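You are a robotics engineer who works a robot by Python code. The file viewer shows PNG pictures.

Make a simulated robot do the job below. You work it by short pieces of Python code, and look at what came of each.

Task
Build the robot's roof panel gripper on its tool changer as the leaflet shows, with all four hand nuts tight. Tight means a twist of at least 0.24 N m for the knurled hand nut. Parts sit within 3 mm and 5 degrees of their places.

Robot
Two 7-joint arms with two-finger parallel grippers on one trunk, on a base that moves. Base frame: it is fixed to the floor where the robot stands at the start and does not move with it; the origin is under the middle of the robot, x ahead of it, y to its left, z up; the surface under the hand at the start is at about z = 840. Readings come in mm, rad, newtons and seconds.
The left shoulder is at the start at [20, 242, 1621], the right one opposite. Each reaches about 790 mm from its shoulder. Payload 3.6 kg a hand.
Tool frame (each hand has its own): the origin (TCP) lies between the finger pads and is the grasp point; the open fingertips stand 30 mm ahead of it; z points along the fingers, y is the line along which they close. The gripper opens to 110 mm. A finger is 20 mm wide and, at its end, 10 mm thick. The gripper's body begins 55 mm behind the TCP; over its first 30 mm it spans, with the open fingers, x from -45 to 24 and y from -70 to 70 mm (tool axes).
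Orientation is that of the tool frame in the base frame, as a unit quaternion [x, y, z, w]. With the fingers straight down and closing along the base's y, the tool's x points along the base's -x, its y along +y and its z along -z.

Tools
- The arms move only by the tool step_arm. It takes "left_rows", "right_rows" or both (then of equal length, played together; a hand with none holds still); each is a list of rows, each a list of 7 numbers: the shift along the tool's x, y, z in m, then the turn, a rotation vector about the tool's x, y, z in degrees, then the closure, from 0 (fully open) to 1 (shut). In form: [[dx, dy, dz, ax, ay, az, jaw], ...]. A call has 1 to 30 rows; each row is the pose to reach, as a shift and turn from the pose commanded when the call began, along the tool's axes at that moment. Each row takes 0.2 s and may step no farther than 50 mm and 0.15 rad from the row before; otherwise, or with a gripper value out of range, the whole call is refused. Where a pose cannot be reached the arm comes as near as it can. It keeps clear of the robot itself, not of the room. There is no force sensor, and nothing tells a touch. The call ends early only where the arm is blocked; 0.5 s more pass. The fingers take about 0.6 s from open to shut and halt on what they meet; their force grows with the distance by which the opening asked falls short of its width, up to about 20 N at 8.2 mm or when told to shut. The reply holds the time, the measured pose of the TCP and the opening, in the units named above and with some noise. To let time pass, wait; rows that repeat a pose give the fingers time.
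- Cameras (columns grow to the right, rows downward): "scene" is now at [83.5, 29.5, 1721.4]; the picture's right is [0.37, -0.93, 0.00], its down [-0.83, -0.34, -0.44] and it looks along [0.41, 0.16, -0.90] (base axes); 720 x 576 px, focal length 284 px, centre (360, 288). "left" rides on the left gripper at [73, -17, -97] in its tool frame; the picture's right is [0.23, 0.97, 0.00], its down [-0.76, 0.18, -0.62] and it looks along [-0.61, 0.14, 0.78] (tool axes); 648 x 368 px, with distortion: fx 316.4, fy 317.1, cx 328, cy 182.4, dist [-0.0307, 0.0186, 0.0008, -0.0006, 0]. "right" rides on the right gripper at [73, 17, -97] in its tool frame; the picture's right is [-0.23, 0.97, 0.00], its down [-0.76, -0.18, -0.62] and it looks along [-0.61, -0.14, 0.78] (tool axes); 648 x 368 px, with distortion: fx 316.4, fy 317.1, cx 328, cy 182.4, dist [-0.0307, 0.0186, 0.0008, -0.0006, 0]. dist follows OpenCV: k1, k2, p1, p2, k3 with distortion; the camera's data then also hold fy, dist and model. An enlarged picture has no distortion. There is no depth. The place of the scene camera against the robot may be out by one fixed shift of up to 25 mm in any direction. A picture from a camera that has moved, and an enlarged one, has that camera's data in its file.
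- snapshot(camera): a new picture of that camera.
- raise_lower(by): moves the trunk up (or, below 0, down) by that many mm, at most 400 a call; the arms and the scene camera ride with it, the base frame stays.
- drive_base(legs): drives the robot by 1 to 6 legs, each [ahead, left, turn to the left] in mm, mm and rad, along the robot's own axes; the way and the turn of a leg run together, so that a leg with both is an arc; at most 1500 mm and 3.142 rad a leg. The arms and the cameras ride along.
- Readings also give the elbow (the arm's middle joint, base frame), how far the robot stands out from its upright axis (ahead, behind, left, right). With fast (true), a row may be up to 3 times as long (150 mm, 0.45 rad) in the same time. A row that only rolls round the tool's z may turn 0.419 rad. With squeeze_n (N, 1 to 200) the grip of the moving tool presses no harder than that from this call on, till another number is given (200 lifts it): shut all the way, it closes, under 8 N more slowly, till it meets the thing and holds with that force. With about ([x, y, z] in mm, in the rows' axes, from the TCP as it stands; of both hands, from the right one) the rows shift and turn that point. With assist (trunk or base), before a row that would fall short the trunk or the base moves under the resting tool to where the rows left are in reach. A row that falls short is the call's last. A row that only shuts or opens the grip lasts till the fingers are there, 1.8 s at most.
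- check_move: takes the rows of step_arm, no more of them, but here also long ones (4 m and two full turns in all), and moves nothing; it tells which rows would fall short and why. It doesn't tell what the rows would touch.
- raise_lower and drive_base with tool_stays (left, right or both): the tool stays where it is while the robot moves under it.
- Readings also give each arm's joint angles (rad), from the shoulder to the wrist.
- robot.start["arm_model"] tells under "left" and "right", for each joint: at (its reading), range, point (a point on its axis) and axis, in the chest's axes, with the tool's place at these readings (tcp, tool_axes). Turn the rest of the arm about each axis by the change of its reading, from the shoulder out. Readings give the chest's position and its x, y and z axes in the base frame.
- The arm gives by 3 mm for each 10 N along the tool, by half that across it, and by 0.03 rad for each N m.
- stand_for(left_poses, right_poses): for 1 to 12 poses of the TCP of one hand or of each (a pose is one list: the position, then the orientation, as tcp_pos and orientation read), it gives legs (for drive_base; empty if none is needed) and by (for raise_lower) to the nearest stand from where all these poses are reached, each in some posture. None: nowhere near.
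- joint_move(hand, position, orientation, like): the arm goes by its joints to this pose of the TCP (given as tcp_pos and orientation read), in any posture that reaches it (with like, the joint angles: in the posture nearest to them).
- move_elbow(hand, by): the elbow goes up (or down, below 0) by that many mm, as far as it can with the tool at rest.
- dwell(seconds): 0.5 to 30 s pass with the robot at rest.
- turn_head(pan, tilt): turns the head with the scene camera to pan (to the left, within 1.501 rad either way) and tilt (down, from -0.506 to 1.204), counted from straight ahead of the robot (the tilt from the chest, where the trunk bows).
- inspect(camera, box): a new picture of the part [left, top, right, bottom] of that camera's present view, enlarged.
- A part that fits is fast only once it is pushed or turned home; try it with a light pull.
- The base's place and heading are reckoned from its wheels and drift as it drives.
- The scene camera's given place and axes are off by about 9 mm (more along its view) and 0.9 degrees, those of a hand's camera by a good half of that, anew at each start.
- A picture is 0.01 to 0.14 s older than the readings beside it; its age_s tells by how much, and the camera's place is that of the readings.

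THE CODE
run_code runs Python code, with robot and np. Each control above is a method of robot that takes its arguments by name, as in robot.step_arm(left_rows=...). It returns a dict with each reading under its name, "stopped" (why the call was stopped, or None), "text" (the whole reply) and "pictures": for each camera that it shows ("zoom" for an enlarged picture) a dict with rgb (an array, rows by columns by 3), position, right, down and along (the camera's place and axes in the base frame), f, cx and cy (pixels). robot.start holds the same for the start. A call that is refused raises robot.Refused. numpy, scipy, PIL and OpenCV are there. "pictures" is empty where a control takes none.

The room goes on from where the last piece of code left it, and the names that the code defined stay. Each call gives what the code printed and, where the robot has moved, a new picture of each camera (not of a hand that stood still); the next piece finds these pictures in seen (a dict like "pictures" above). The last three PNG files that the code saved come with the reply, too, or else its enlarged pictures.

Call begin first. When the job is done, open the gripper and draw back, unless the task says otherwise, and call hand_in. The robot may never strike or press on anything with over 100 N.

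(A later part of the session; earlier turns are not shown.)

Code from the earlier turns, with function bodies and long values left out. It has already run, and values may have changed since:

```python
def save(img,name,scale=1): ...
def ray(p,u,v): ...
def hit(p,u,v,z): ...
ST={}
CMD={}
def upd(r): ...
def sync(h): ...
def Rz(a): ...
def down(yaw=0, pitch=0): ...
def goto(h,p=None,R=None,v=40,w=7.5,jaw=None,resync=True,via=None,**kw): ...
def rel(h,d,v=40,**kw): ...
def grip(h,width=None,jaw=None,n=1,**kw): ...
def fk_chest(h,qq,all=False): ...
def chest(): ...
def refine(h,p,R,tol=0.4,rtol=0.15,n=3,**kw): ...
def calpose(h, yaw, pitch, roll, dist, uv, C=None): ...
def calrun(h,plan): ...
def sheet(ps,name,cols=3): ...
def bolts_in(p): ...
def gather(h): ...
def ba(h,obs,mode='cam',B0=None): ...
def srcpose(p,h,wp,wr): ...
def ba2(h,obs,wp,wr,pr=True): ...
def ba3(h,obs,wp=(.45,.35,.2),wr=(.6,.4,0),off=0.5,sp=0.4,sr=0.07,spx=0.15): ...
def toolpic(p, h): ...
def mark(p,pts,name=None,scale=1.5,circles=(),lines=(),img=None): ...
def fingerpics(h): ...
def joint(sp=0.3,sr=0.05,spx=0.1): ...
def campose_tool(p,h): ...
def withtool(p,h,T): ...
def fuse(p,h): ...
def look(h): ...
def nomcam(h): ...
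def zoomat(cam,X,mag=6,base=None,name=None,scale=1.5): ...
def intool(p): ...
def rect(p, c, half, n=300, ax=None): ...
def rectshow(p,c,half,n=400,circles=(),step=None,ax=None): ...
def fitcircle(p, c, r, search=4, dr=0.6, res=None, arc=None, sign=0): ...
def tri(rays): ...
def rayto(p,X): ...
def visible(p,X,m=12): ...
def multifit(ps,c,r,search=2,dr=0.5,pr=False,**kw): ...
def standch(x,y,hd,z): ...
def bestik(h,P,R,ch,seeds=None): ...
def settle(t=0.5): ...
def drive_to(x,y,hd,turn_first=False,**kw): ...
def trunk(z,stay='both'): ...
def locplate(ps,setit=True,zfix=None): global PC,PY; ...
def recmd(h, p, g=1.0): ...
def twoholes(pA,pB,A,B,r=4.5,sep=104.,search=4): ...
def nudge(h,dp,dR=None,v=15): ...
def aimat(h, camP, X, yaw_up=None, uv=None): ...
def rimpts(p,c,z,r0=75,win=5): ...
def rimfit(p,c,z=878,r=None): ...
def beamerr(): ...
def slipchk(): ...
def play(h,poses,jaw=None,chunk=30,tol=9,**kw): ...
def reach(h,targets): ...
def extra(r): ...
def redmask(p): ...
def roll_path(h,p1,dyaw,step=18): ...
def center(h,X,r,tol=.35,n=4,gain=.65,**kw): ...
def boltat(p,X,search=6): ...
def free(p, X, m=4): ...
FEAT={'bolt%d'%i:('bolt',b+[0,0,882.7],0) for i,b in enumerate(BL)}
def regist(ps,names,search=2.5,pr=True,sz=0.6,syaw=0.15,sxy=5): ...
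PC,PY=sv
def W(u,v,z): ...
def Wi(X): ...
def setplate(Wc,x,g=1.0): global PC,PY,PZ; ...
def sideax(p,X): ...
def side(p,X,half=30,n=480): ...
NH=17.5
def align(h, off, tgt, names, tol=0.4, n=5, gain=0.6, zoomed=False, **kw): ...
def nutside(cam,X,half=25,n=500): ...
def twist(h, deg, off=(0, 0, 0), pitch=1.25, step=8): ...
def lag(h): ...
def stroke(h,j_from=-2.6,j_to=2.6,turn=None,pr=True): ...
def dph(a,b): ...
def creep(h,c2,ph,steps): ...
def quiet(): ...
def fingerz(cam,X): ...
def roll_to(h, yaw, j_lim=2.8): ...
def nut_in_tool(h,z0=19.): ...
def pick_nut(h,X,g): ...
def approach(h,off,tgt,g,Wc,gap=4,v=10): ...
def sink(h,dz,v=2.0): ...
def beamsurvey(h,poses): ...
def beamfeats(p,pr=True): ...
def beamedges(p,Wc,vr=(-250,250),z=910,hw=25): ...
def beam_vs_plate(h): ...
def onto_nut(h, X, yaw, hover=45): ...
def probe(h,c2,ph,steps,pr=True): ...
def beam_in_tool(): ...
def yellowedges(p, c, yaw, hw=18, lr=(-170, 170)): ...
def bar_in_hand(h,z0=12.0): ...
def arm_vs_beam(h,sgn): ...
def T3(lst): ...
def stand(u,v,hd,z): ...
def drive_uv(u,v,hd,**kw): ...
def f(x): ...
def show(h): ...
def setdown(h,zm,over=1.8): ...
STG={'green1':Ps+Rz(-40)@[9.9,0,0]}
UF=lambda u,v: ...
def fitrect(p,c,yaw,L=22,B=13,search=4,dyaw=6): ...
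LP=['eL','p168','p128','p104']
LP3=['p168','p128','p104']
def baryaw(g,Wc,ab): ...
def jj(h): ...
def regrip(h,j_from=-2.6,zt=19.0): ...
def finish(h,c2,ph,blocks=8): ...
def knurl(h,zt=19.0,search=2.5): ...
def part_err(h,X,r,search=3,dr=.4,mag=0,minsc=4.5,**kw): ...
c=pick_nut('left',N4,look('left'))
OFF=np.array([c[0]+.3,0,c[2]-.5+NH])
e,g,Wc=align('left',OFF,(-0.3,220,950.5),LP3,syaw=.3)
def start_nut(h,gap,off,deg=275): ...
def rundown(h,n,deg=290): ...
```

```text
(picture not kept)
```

```python
c2,ph=regrip('left',j_from=-2.2)
print('tight',finish('left',c2,ph,10)); quiet()
```

```text
regrip [-0.07  0.41 18.73] phase 6.9 lag -0.29 w 32.0
advance [5.7 6.2 6.  5.6 6.4] sum 29.9 
 lag [0.09 0.33 0.15 0.04 0.06] phase 6.8 J7 1.634
advance [5.9 5.9 6.1 6.2 5.4] sum 29.4 
 lag [0.56 0.37 0.27 0.38 0.53] phase 6.2 J7 1.121
advance [5.9 5.9 5.3 6.  5.3] sum 28.3 
 lag [0.75 0.44 0.82 0.5  1.02] phase 4.5 J7 0.618
advance [ 3.7  0.8  0.3 -0.7  0.5] sum 4.5 
 lag [0.25 0.69 0.74 0.14 0.21] phase 9.1 J7 0.08
advance [ 0.8  0.2  0.2 -0.4  0.2] sum 0.9 
 lag [ 0.53  0.62  0.43  0.21 -0.15] phase 9.9 J7 -0.443
advance [ 1.  -0.   0.6  0.1 -0.3] sum 1.3 
 lag [ 0.51  0.25  0.2   0.24 -0.07] phase 11.3 J7 -0.96
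tight True
at 869 s; pictures: scene, left, a.png
```

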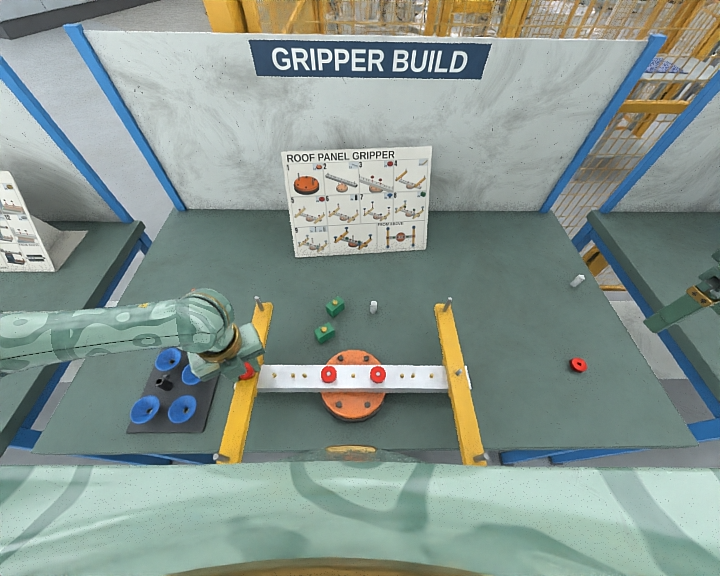

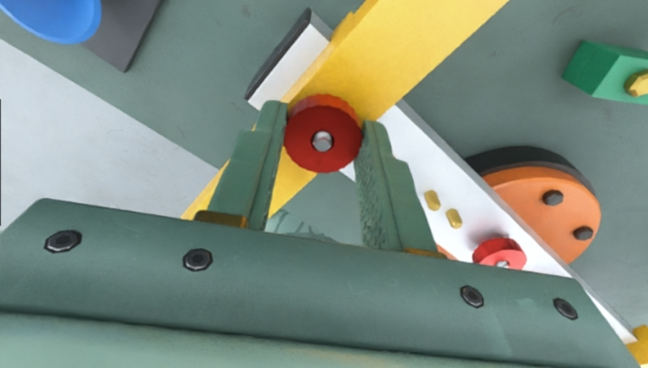

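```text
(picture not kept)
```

```python
grip('left',50); rel('left',[0,0,70],v=20); grip('left',110); roll_to('left',PY)
goto('left',W(10,215,1050),down(PY),resync=False); settle()
FEAT['eL']=('circ',np.array([-0.3,220,950.5]),2.9)
g,Wc,x=arm_vs_beam('left',1)
```

```text
regist [-0.73 -0.51 -1.08 -0.34] {'p168': 0.49, 'p128': 0.21, 'p104': 0.04, 'eL': 0.09}
bar: side offset 0.22 yaw 5.914 halfwidth 18.00 n 58 res 0.07 l -32..139
arm minus beam yaw 0.20
at 875 s; pictures: scene, left
```

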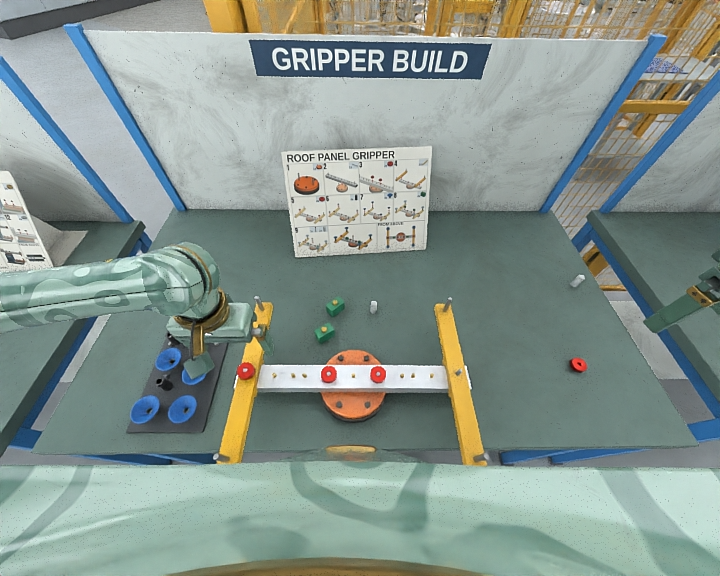

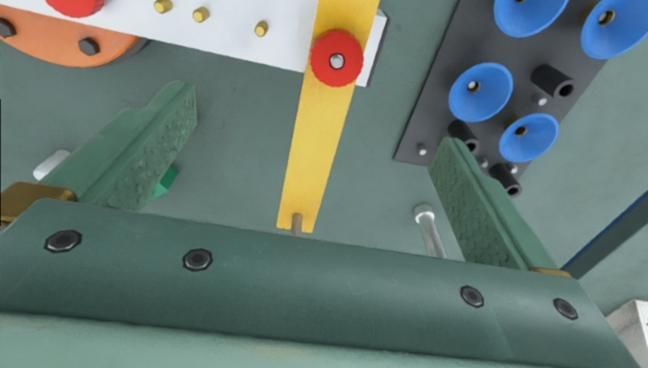

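```python
goto('left',W(30,400,1080),down(PY),resync=False)
settle(); sync('right')
N3=W(48.4,-549.9,857.5)
tg=[(np.r_[N3[:2],1040],down(10)),(np.r_[N3[:2]-[6,2],950],down(10))]; print(reach('right',tg+[(np.r_[N3[:2],876],down(10))]))
goto('right',*tg[1],resync=False,via=tg[:1]); grip('right',56); settle(); show('right')
e,N3,g=part_err('right',N3,16.7,search=10)
c=pick_nut('right',N3,g)
OFF=np.array([c[0]+.3,0,c[2]-.5+NH]); RP=['eR','p-168','p-128','p-104']
goto('right',W(0,-220,1030),down(10),resync=False,via=[(np.r_[CMD['right'][0][:2],1030],down(10))],v=30); settle(); show('right'); quiet()
```

```text
every row is in reach
right uvz [  40.22 -550.42  948.05] yaw 9.98 tilt 0.1 w 55.7 q [0.168, 1.019, -0.335, 1.283, 1.52, -1.527, 0.29] elbow [-231. -500. 1235.] t 881.8
part [ 474.28 -320.42  858.05] r 16.70 sc 10.0 tool [ 468.67 -322.09  949.18] err [5.47 1.73] in tool [-5.69  0.76 91.13]
nut in tool [-2.38 -0.58 25.08]
nut in tool [-0.33 -0.49 19.6 ]
held [-0.33 -0.05 19.6 ] w 32.4
right uvz [  -0.69 -221.47 1032.95] yaw 9.98 tilt 0.3 w 32.4 q [0.393, 0.798, -0.808, 2.18, 1.588, -2.175, 1.677] elbow [-176. -451. 1192.] t 893.0
at 893 s; pictures: scene, right, left, a.png
```

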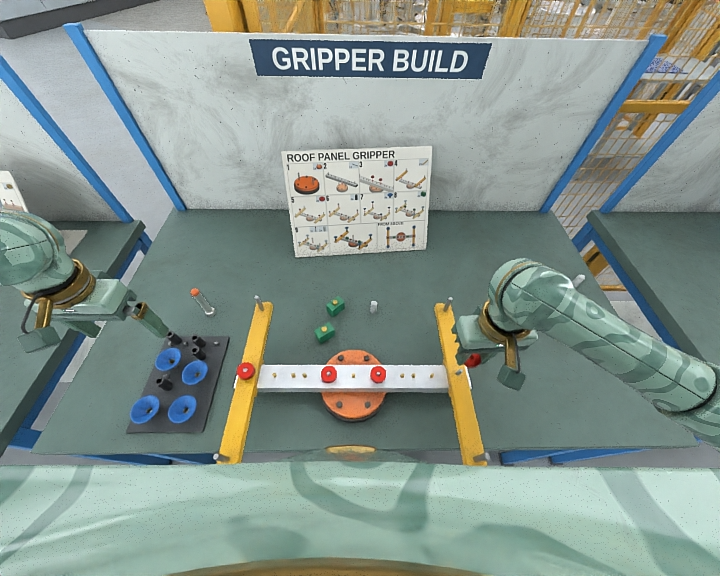

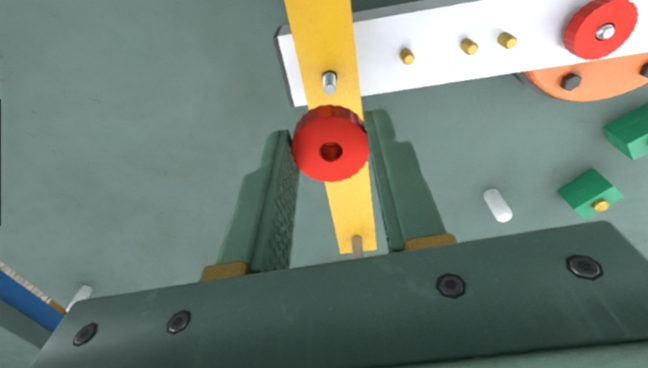

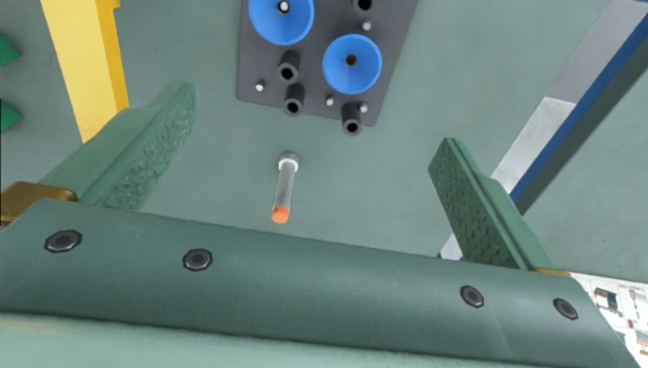

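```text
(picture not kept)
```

```python
play('right',roll_path('right',CMD['right'][0],180)); settle(); show('right')
g=look('right'); Wc,x=regist(g,RP,sz=1.5,search=3.5)
approach('right',OFF,(-0.3,-220,950.5),g,Wc)
e,g,Wc=align('right',OFF,(-0.3,-220,950.5),RP[1:],syaw=.3)
assert np.linalg.norm(e[:2])<.8
start_nut('right',-e[2],OFF); quiet()
```

```text
right uvz [  -1.38 -219.38 1032.25] yaw -170.02 tilt 0.3 w 32.4 q [0.377, 0.778, -0.794, 2.176, 1.588, -2.204, -1.456] elbow [-181. -448. 1185.] t 896.6
regist [-1.94 -0.28 -0.15  0.26] {'eR': 0.12, 'p-168': 0.21, 'p-128': 0.07, 'p-104': 0.16}
regist [-0.76 -0.26  0.33 -0.23] {'p-168': 0.06, 'p-128': 0.11, 'p-104': 0.07}
err uvz [-1.    0.22 -3.24] tilt [-1.28  3.49]
regist [-1.72  0.36  0.74 -0.07] {'p-168': 0.11, 'p-128': 0.28, 'p-104': 0.13}
err uvz [-0.25  0.09 -2.93] tilt [-2.83  3.46]
asked 9.4 got 9.2 cmd-meas [ 1.76  0.12 -2.29]
asked 11.0 got 10.9 cmd-meas [ 0.46 -0.88 -2.39]
nut [-0.56 -0.17 20.25] top z [  -1.98 -219.63  951.52]
nut [-0.5  -0.02 19.81] top z [  -2.3  -220.16  950.5 ] lag 0.12511609878495056
right uvz [  -2.07 -219.31  970.45] yaw -54.87 tilt 0.2 w 32.0 q [-0.073, 0.061, -0.117, 2.03, 1.031, -2.494, 2.175] elbow [-279. -253. 1088.] t 912.0
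at 912 s; pictures: scene, right, a.png
```

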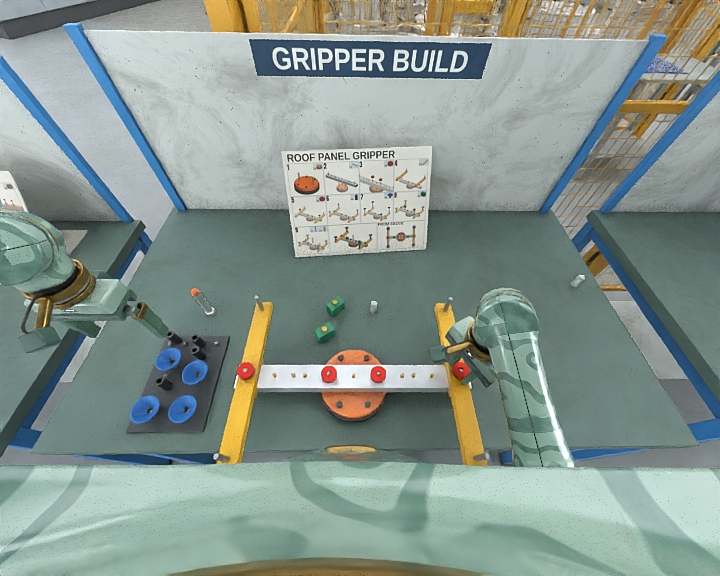

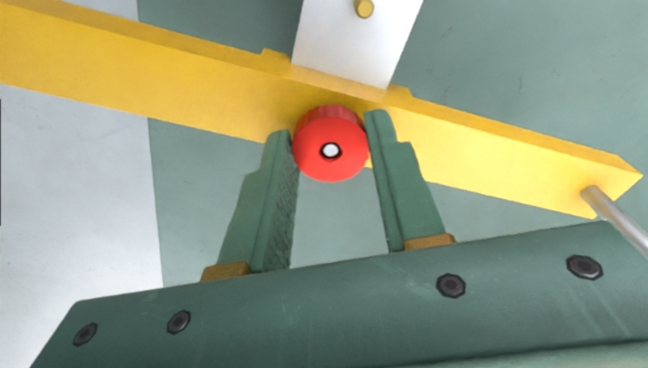

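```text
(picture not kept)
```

```python
def elbow_to(h,z):
    by=z-ST[h+'_elbow'][2]
    if abs(by)>15:
        r=upd(robot.move_elbow(hand=h,by=float(by))); print('elbow',r['stopped'],extra(r),Wi(ST[h+'_elbow'])); settle()
def links(h):
    c,Rc=chest(); p,R,pts,axs=fk_chest(h,ST[h+'_joint angles'],True); return np.array([c+Rc@x for x in pts])
def clearance(h,pts):
    L=links(h); S=np.vstack([np.linspace(L[1],L[3],12),np.linspace(L[3],L[4],5),np.linspace(L[4],L[5],10)])
    return min(np.linalg.norm(S-p,axis=1).min() for p in pts)
TOPS=lambda z:[W(u,v,z) for u in(-155,155) for v in(-220,220)]
print(clearance('right',TOPS(980)))
grip('right',50); elbow_to('right',1250); show('right'); print(clearance('right',TOPS(980)))
c2,ph=rundown('right',4); show('right'); print(clearance('right',TOPS(980))); quiet()
```

```text
119.4293111434272
elbow None [] [-128.93 -467.1  1242.15]
right uvz [  -0.79 -219.54  969.75] yaw -54.92 tilt 0.2 w 50.1 q [0.766, 0.894, -1.436, 2.026, 1.346, -1.597, 2.71] elbow [-129. -467. 1242.] t 915.2
236.03924040444886
regrip [-0.78  0.47 18.74] phase 13.9 lag 0.04 w 32.6
  stroke 290 lag -0.04 phase 12.6 J7 2.477 top [  -1.38 -220.    949.94]
regrip [-0.09  0.41 18.74] phase 4.1 lag 0.29 w 32.5
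  stroke 290 lag 0.04 phase 4.7 J7 2.449 top [  -2.72 -220.22  948.08]
regrip [ 0.27  0.07 18.95] phase 9.3 lag -0.04 w 32.8
  stroke 290 lag -0.02 phase 8.8 J7 2.459 top [  -2.05 -220.27  947.52]
regrip [ 0.43  0.26 18.95] phase 14.2 lag 0.24 w 32.6
  stroke 290 lag 0.11 phase 12.8 J7 2.457 top [  -3.25 -220.    946.42]
right uvz [  -2.48 -220.27  965.55] yaw -40.49 tilt 0.2 w 32.8 q [0.784, 0.894, -1.464, 2.019, 1.344, -1.578, 2.457] elbow [-127. -465. 1243.] t 972.8
233.9930414120926
at 973 s; pictures: scene, right, a.png
```

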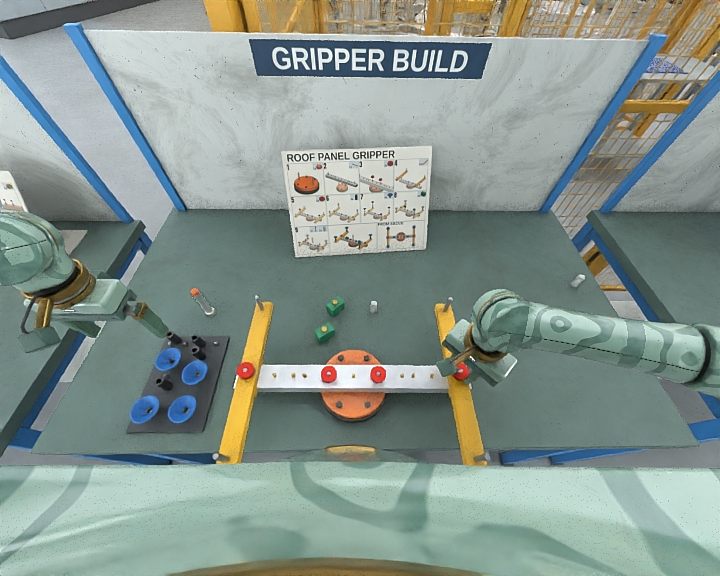

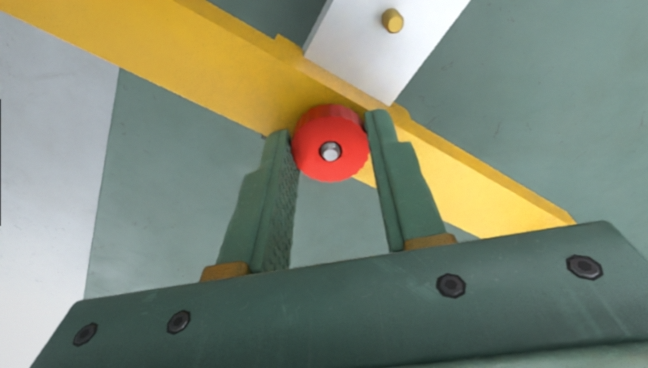

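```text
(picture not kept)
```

```python
c2,ph=regrip('right',j_from=-2.3)
print('tight',finish('right',c2,ph,12)); quiet()
```

```text
regrip [-0.05 -0.02 19.6 ] phase 0.3 lag -0.22 w 32.9
advance [6.6 5.5 5.6 6.2 5.4] sum 29.3 
 lag [0.45 0.07 0.12 0.17 0.31] phase 14.7 J7 -1.733
advance [5.5 3.7 3.2 6.4 6.3] sum 25.1 
 lag [0.15 0.49 0.63 0.22 0.37] phase 9.7 J7 -1.213
advance [5.5 5.7 5.8 5.2 6.1] sum 28.3 
 lag [0.49 0.6  0.28 0.61 0.59] phase 8.0 J7 -0.703
advance [5.5 5.6 5.8 5.4 5.2] sum 27.5 
 lag [0.76 0.9  0.81 1.01 0.94] phase 5.5 J7 -0.188
advance [ 5.6  4.8  0.7  0.  -0.1] sum 11.0 
 lag [0.77 0.65 0.8  0.64 0.23] phase 1.5 J7 0.335
advance [-0.2  0.6  5.2  3.4  0.3] sum 9.3 
 lag [0.04 0.56 1.28 0.6  0.55] phase 10.9 J7 0.848
advance [-0.2 -0.1  0.3  0.8  0.6] sum 1.5 
 lag [0.24 0.07 0.59 1.01 0.53] phase 12.3 J7 1.374
advance [-0.4 -0.1 -0.5  1.9 -0.5] sum 0.4 
 lag [0.37 0.26 0.29 0.9  0.48] phase 12.7 J7 1.892
tight True
at 1000 s; pictures: scene, right, a.png
```

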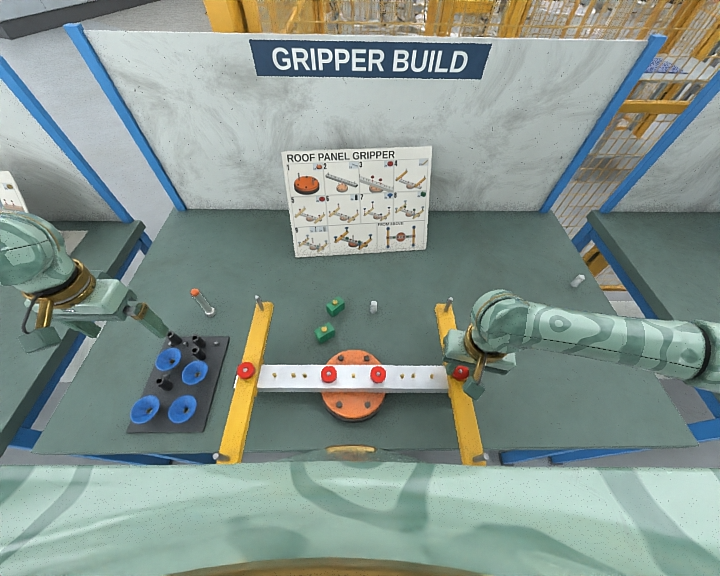

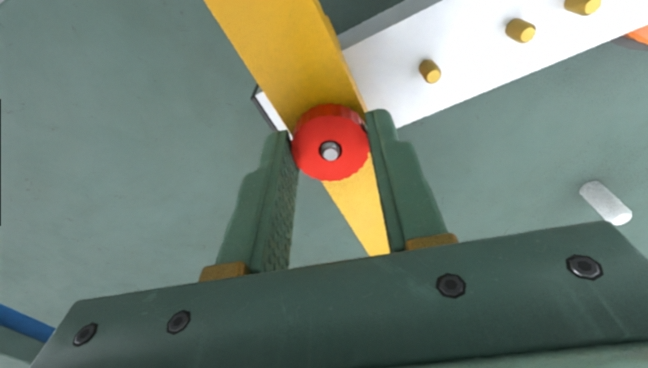

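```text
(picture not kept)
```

```python
grip('right',50); rel('right',[0,0,70],v=20); grip('right',110); roll_to('right',PY)
goto('right',W(10,-215,1050),down(PY),resync=False); settle()
g,Wc,x=arm_vs_beam('right',-1)
goto('right',W(90,-400,1060),down(-20),resync=False); settle(); g=look('right')
save(g['rgb'],'a.png',1.5)
S=look('scene')
for uv in[(697,446),(500,452),(550,452),(600,460),(505,463),(555,465)]: print(uv,Wi(hit(S,*uv,840)))
print(Wi(hit(S,577,283,850)))
```

```text
regist [-1.23 -0.45 -1.11 -0.38] {'p-168': 0.18, 'p-128': 0.2, 'p-104': 0.05, 'eR': 0.04}
bar: side offset 0.22 yaw 5.513 halfwidth 18.00 n 68 res 0.06 l -32..169
arm minus beam yaw -0.16
(697, 446) [-117.34 -706.21  839.45]
(500, 452) [-124.63 -289.83  839.45]
(550, 452) [-125.54 -393.56  839.45]
(600, 460) [-140.64 -490.17  839.45]
(505, 463) [-144.15 -294.24  839.45]
(555, 465) [-148.49 -394.57  839.45]
[ 301.72 -638.15  849.45]
at 1006 s; pictures: scene, right, a.png
```

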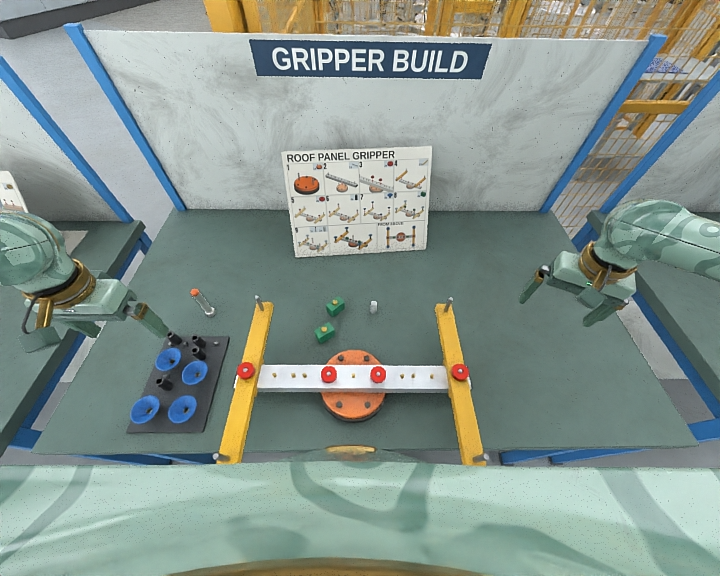

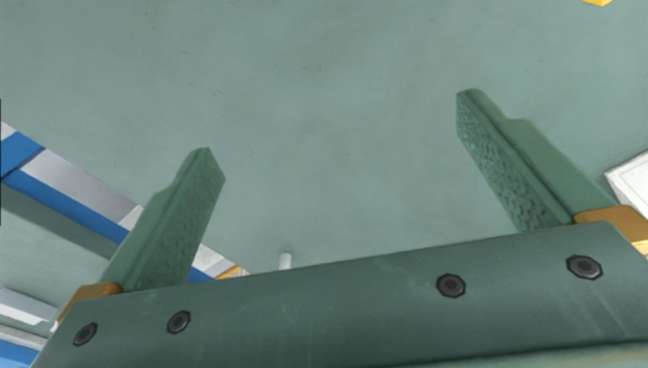

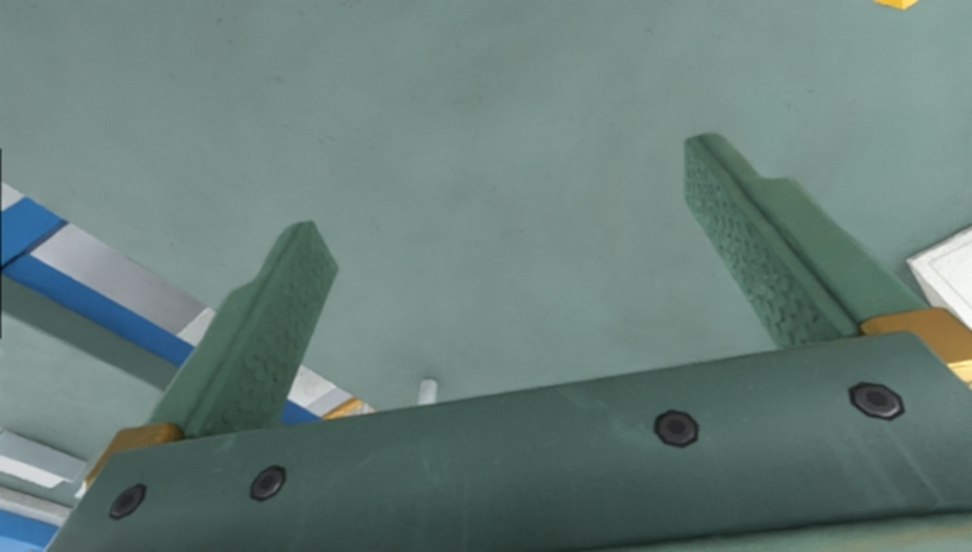

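```python
P1=hit(g,286,256,840); print(Wi(P1))
for st in[(-312,-380,45,1400)]:
    for P in(np.r_[P1[:2],890],np.r_[P1[:2],980]): print(bestik('right',P,down(0),stand(*st)))
goto('right',W(70,-520,1075),down(0),resync=False)
drive_uv(-312,-380,45)
upd(robot.turn_head(pan=-0.8,tilt=0.9)); show('left'); show('right'); print(Wi([*ST['robot x, y, heading'][:2],0]))
tg=[(np.r_[P1[:2]-[15,0],985],down(0))]; print(reach('right',tg+[(np.r_[P1[:2],890],down(0))]))
goto('right',*tg[0],resync=False); grip('right',46); settle(); show('right')
```

```text
[ 301.29 -659.73  839.45]
(np.float64(0.003356088371007498), array([-0.13,  1.22, -0.53,  1.11,  1.76, -0.97,  0.79]))
(np.float64(0.00279223166283017), array([-0.23,  1.6 , -0.67,  1.42,  2.01, -0.81,  0.84]))
drive None [100.8, -181.3, 0.898] [104.4, -174.1, 1401.7]
left uvz [-362.69  147.3  1077.85] yaw 51.80 tilt 0.2 w 110.2 q [0.974, 1.401, -1.342, 2.03, 1.744, -1.515, 1.107] elbow [-630.   84. 1357.] t 1014.9
right uvz [ 323.32 -464.92 1075.95] yaw 45.90 tilt 0.4 w 110.1 q [0.951, 1.368, -1.241, 1.557, 1.895, -1.511, 0.723] elbow [ 146. -675. 1354.] t 1014.9
[-310.7  -371.89   -0.55]
every row is in reach
right uvz [ 286.61 -657.32  983.75] yaw -0.00 tilt 0.1 w 45.8 q [0.607, 1.616, -1.464, 1.464, 1.967, -0.822, 0.878] elbow [ 110. -736. 1391.] t 1018.7
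at 1019 s; pictures: scene, right, left
```

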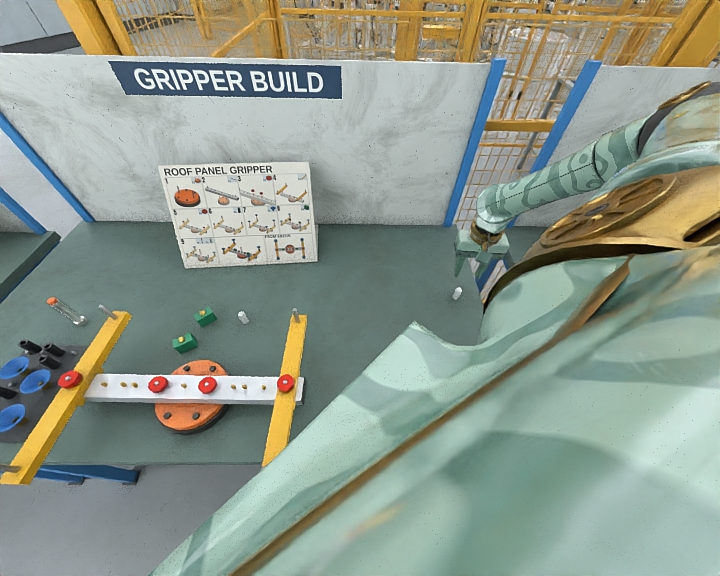

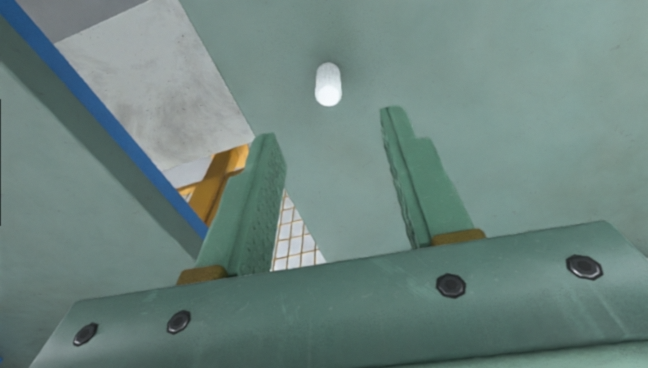

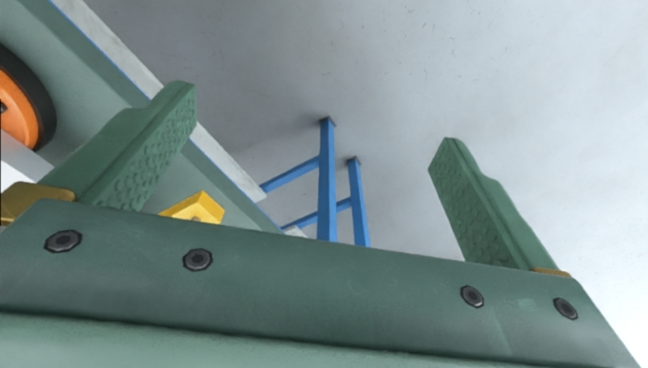

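```python
g=look('right'); P1=hit(g,328.5,94,880)
e,P1,g=part_err('right',P1,7.2,search=4,dr=.4,mag=5,minsc=3)
im1=rectshow(g,P1,25,400,[(P1,7.2)])
recmd('right',g,.8); goto('right',[P1[0],P1[1],918],down(0),resync=False,v=18); settle()
e,P1,g=part_err('right',P1,7.2,search=3,dr=.4,mag=4,minsc=3); im2=rectshow(g,P1,25,400,[(P1,7.2)])
sheet([im1,im2],'a.png',2)
```

```text
part [ 736.34 -405.56  880.  ] r 7.00 sc 9.3 tool [ 724.61 -402.04  985.01] err [11.68 -3.14] in tool [-11.67  -3.15 105.03]
part [ 736.68 -405.2   880.  ] r 7.04 sc 5.7 tool [ 736.6  -405.91  918.53] err [0.09 0.6 ] in tool [-0.09  0.6  38.53]
at 1021 s; pictures: scene, right, a.png
```

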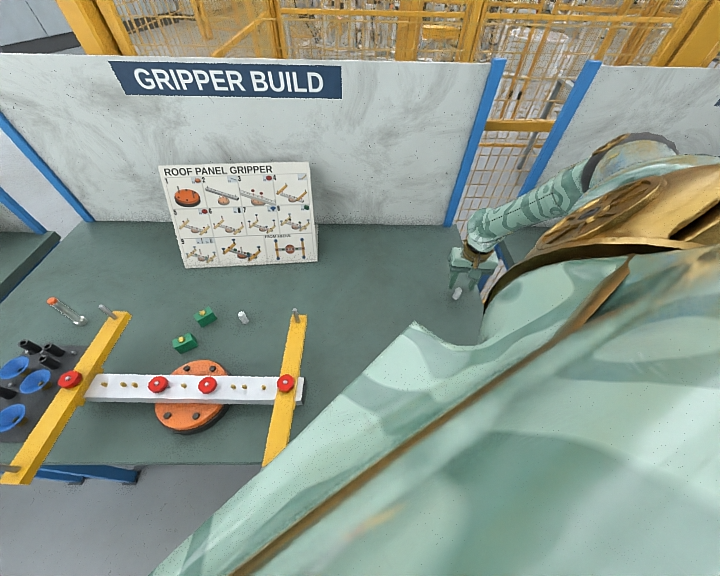

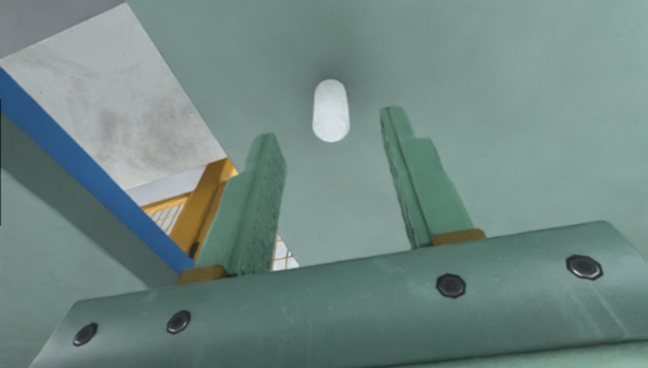

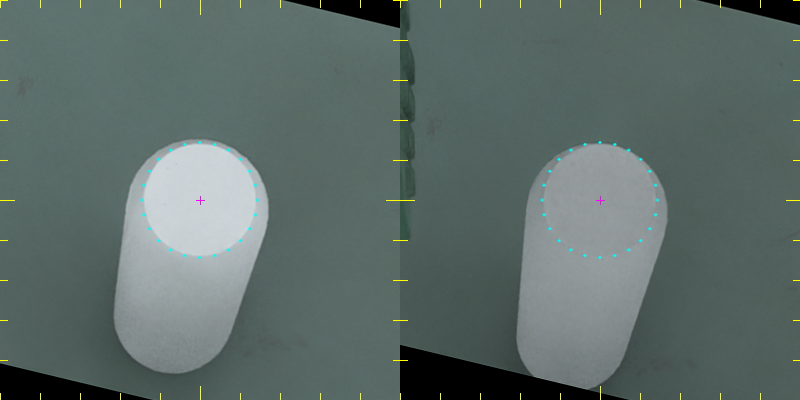

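```python
nudge('right',[e[0]*.6,e[1]*.6,0]); rel('right',[0,0,-30],v=8); settle(); g=look('right'); zm=g['T'][0][2]; print(g['T'][0]-P1)
grip('right',24); grip('right',jaw=1.0); print(ST['right_gripper_width'])
rel('right',[0,0,30],v=10); goto('right',W(300,-500,1075),down(30),resync=False,via=[(np.r_[P1[:2],1050],down(0))],v=30)
drive_uv(-303,0,0,turn_first=True)
upd(robot.turn_head(pan=0,tilt=0.95)); show('left'); show('right'); print(Wi([*ST['robot x, y, heading'][:2],0]))
Ps=W(120,-75,0); Ps[2]=zm
tg=[(W(120,-220,1075),down(10)),(Ps+[0,0,180],down(20)),(Ps+[0,0,60],down(20))]; print(reach('right',tg+[(Ps,down(20))]))
goto('right',*tg[2],resync=False,via=tg[:2],v=30); settle(); show('right'); print(clearance('right',TOPS(980)))
```

```text
[-1.31 -0.6   7.64]
16.8
drive None [62.2, 184.6, 0.125] [70.0, 183.5, 1404.7]
left uvz [  12.06  399.96 1079.05] yaw 7.45 tilt 0.1 w 110.2 q [0.974, 1.4, -1.347, 2.026, 1.738, -1.508, 1.103] elbow [-225.  539. 1361.] t 1035.4
right uvz [  34.96 -527.03 1073.85] yaw -14.59 tilt 0.2 w 16.8 q [0.841, 1.496, -1.216, 1.681, 1.871, -1.403, 0.972] elbow [-233. -554. 1378.] t 1035.4
[-310.61   -4.34   -0.55]
every row is in reach
right uvz [119.22 -74.2  948.15] yaw 19.92 tilt 0.1 w 16.8 q [0.911, 0.297, -1.412, 1.326, 1.435, -1.63, 1.307] elbow [ -41. -309. 1215.] t 1041.3
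204.12584831418388
at 1041 s; pictures: scene, right, left
```

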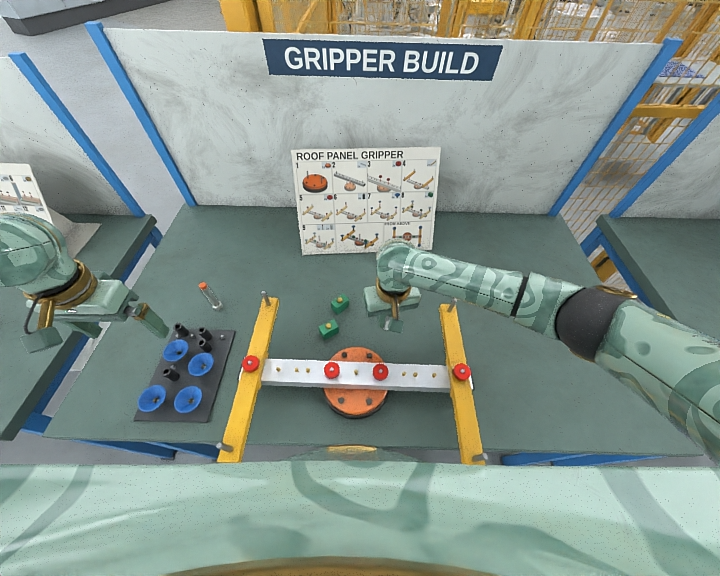

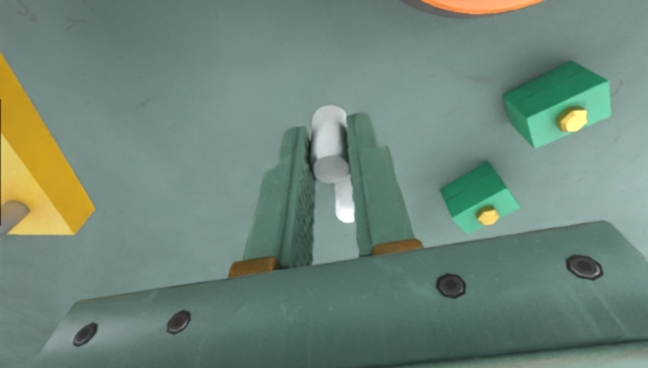

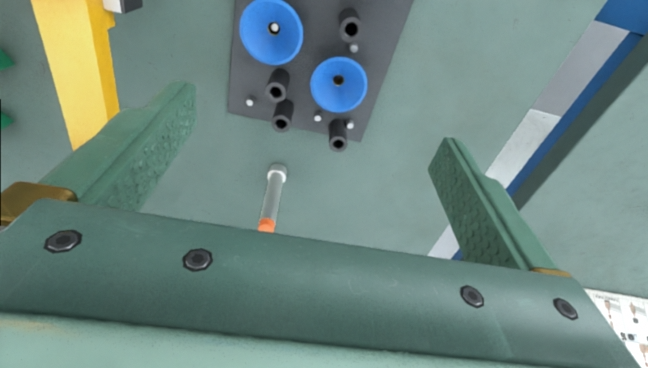

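```python
setdown('right',zm,over=0.5)
play('right',[CMD['right']]*4,jaw=[1-16/110,1-19/110,1-24/110,1-44/110]); settle(); STG['pin1']=Ps.copy()
rel('right',[0,0,40],v=10); rel('right',[0,0,150],v=30)
goto('right',W(50,-480,1080),down(0),resync=False)
goto('left',W(10,215,1055),down(PY),resync=False); settle(); g=look('left'); Wc,x=regist(g,LP,sz=1.5,search=8,syaw=1,sxy=10)
TV=[]
for P,R in[(W(20,375,1020),down(PY)),(W(90,380,1000),down(PY)),(W(40,400,1020),down(-84)),(W(-40,380,1020),down(PY,-8))]:
    goto('left',P,R,resync=False); settle(); TV.append(look('left'))
show('left'); sheet(TV,'a.png',2)
```

```text
set down at 886.8 expected 887.6356447373856 cmd 886.7546993081746
regist [ 3.34 -4.15 -1.07 -1.02] {'eL': 0.1, 'p168': 0.46, 'p128': 0.21}
left uvz [ -39.58  382.41 1019.25] yaw 5.86 tilt 7.9 w 110.2 q [0.819, 1.347, -1.384, 2.032, 1.669, -1.485, 1.14] elbow [-219.  536. 1339.] t 1066.9
at 1067 s; pictures: scene, right, left, a.png
```

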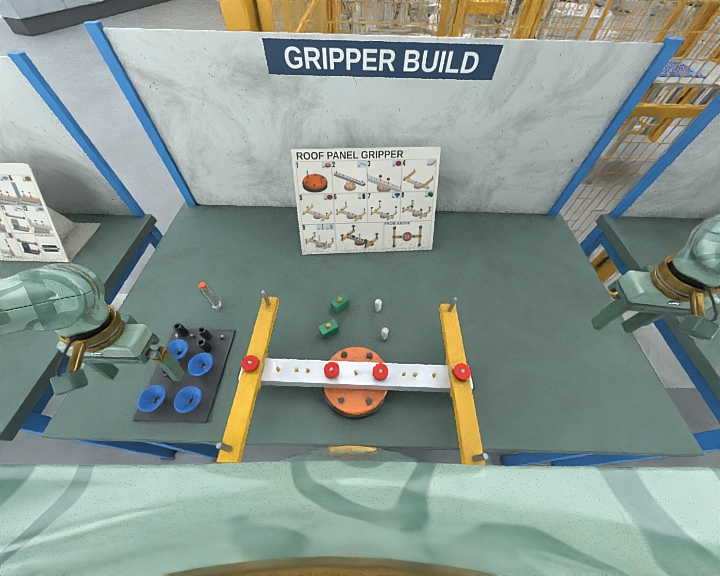

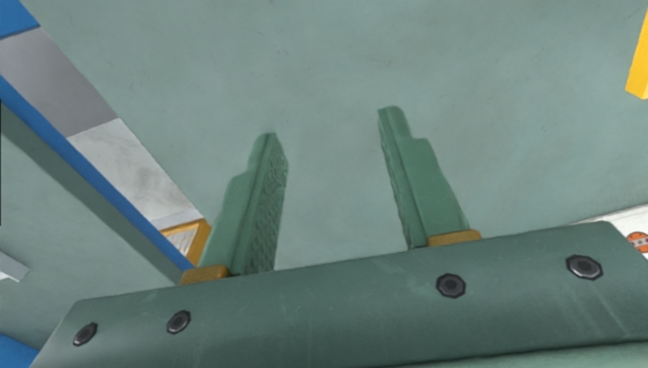

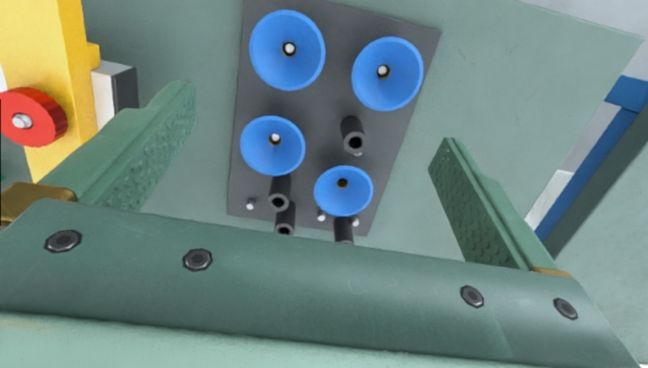

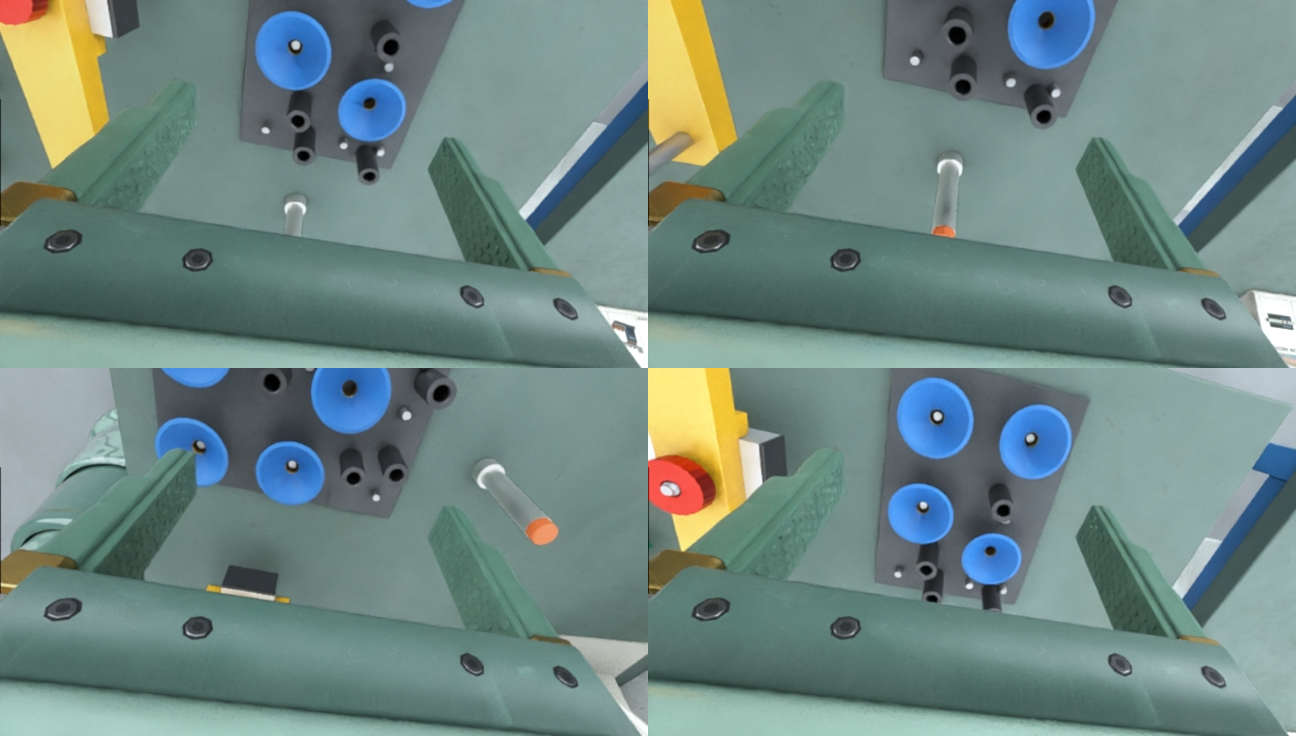

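```python
STGW={k:Wi(v) for k,v in STG.items()}
setplate(Wc,x)
def T4(lst): return tri([ray(TV[i],u,v) for i,u,v in lst])
SP={};CU={}
for nm,l in dict(A=[(0,298,120),(1,309,34),(2,353,109),(3,278,201)],B=[(0,303,155),(1,315,87),(2,396,107)],C=[(0,369,176),(1,396,117),(2,441,25)],D=[(0,391,46),(2,272,14),(3,355,142)]).items():
    X,e=T4(l); X=multifit([TV[i] for i,_,_ in l],X,5,search=2,dr=1,pr=True,sign=1); SP[nm]=X; print(nm,Wi(X),e)
for nm,l in dict(a=[(0,293,50),(2,290,105),(3,272,145)],b=[(0,372,110),(1,403,27),(2,351,24),(3,343,190)],c=[(3,287,50),(2,192,84)],d=[(3,387,73)]).items():
    X=T4(l)[0] if len(l)>1 else hit(TV[3],387,73,CU['a'][2])
    if nm in'ab': X=multifit([TV[i] for i,_,_ in l],X,28,search=3,dr=2.5,pr=True)
    else: X=fitcircle(TV[3],hit(TV[3],*l[0][1:],CU['a'][2]),28,3,2.5)[0]
    CU[nm]=X; print(nm,Wi(X))
print('peg',Wi(T4([(0,265,130),(1,267,60),(2,376,129)])[0]),'tray',Wi(T4([(0,240,141),(1,236,77),(2,388,149)])[0]))
print('sensor',Wi(hit(TV[2],542,163,942)))
ax=(Rz(PY)[:,0],Rz(PY)[:,1]); sheet([rectshow(TV[0],W(30,385,SP['A'][2]),110,640,step=10,ax=ax),rectshow(TV[3],W(30,385,CU['a'][2]),140,640,step=10,ax=ax)],'a.png',2)
```

```text
PC [370.92 216.85   0.  ] PY 5.04 PZ -0.52
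fit [403.32 594.16 886.38] r 5.253333333333333 n 4 4 res 0.6697853990881543
A [ 65.43 373.   886.9 ] [0.78 0.5  0.98 0.18]
fit [434.15 607.7  886.86] r 5.337777777777777 n 3 3 res 0.7730670200150443
B [ 97.33 383.78 887.38] [0.78 1.18 0.94]
fit [436.28 671.32 887.37] r 5.38 n 3 3 res 0.7261974680138675
C [105.04 446.98 887.89] [0.81 1.18 1.13]
fit [326.58 640.31 886.67] r 5.365925925925926 n 3 3 res 0.48232366779077346
D [ -6.96 425.72 887.19] [0.44 0.5  0.26]
fit [355.21 576.68 878.63] r 27.844444444444445 n 3 3 res 0.5397381351323025
a [ 15.97 359.83 879.15]
fit [379.8  649.98 878.54] r 27.87037037037037 n 4 4 res 0.673465343431289
b [ 46.9  430.68 879.06]
c [-61.73 359.13 879.15]
d [-62.74 436.56 879.15]
peg [ 98.24 345.59 855.09] tray [120.64 322.3  846.8 ]
sensor [189.77 392.24 942.52]
at 1067 s; pictures: a.png
```

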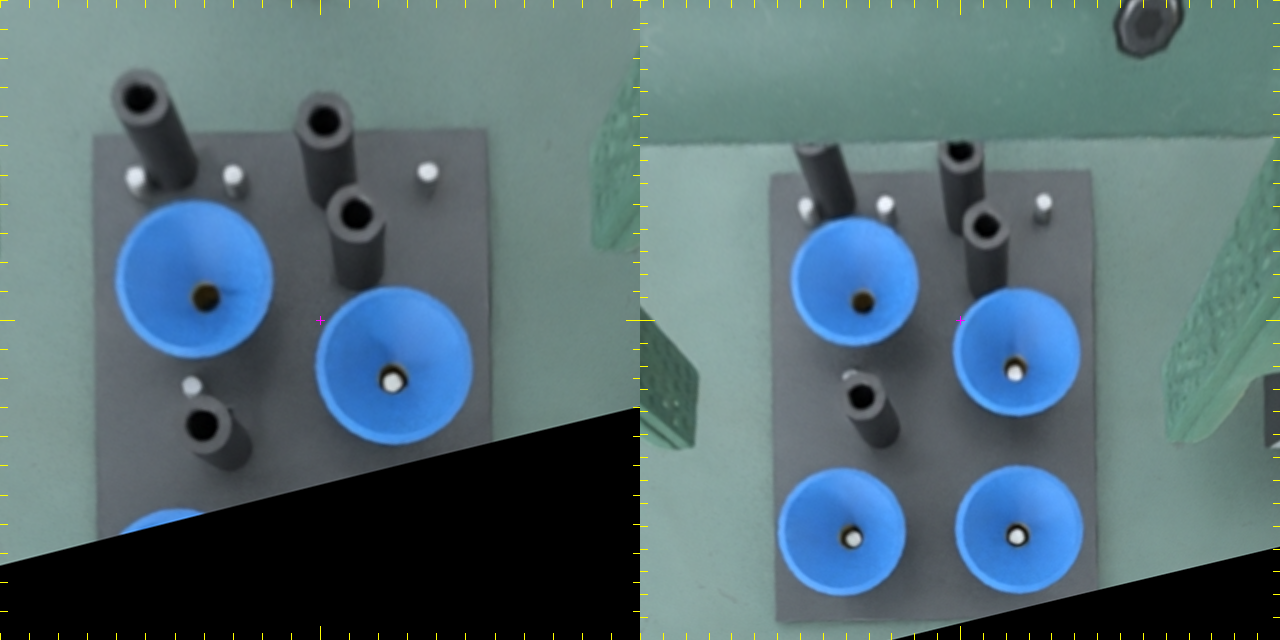

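```python
goto('left',W(60,330,1090),down(PY),resync=False)
trunk(1460)
STUDS={}
def locstud(h,u,v,yaws,z=1055):
    ps=[]
    for yw in yaws:
        roll_to(h,yw); goto(h,W(u,v,z),down(yw),resync=False); settle(); ps.append(zoomat(h,W(u,v,975),5))
    X=multifit(ps,W(u,v,980),4.0,search=5,dr=.4,pr=True); print(Wi(X)); show(h); return X,ps
X,ps=locstud('left',155,220,[PY,PY-100]); STUDS['LF']=X
X,ps2=locstud('left',-155,220,[PY-100,PY-190]); STUDS['LN']=X
sheet(ps+ps2,'a.png',2)
```

```text
trunk None [64.6, 184.2, 1460.3]
fit [504.83 450.27 981.69] r 3.805555555555556 n 2 2 res 0.21283554556673617
[153.91 220.76 982.21]
left uvz [ 154.09  218.66 1054.02] yaw -95.43 tilt 0.4 w 110.2 q [0.991, 0.576, -1.34, 1.377, 1.604, -1.651, -0.501] elbow [ -69.  389. 1315.] t 1074.7
fit [195.82 421.87 981.58] r 3.791666666666667 n 2 2 res 0.6438935982903159
[-156.4   219.62  982.1 ]
left uvz [-154.76  221.41 1054.02] yaw 174.84 tilt 0.3 w 110.2 q [0.796, 1.049, -1.801, 2.457, 1.079, -1.632, -1.297] elbow [-184.  494. 1328.] t 1079.6
at 1080 s; pictures: scene, left, a.png
```

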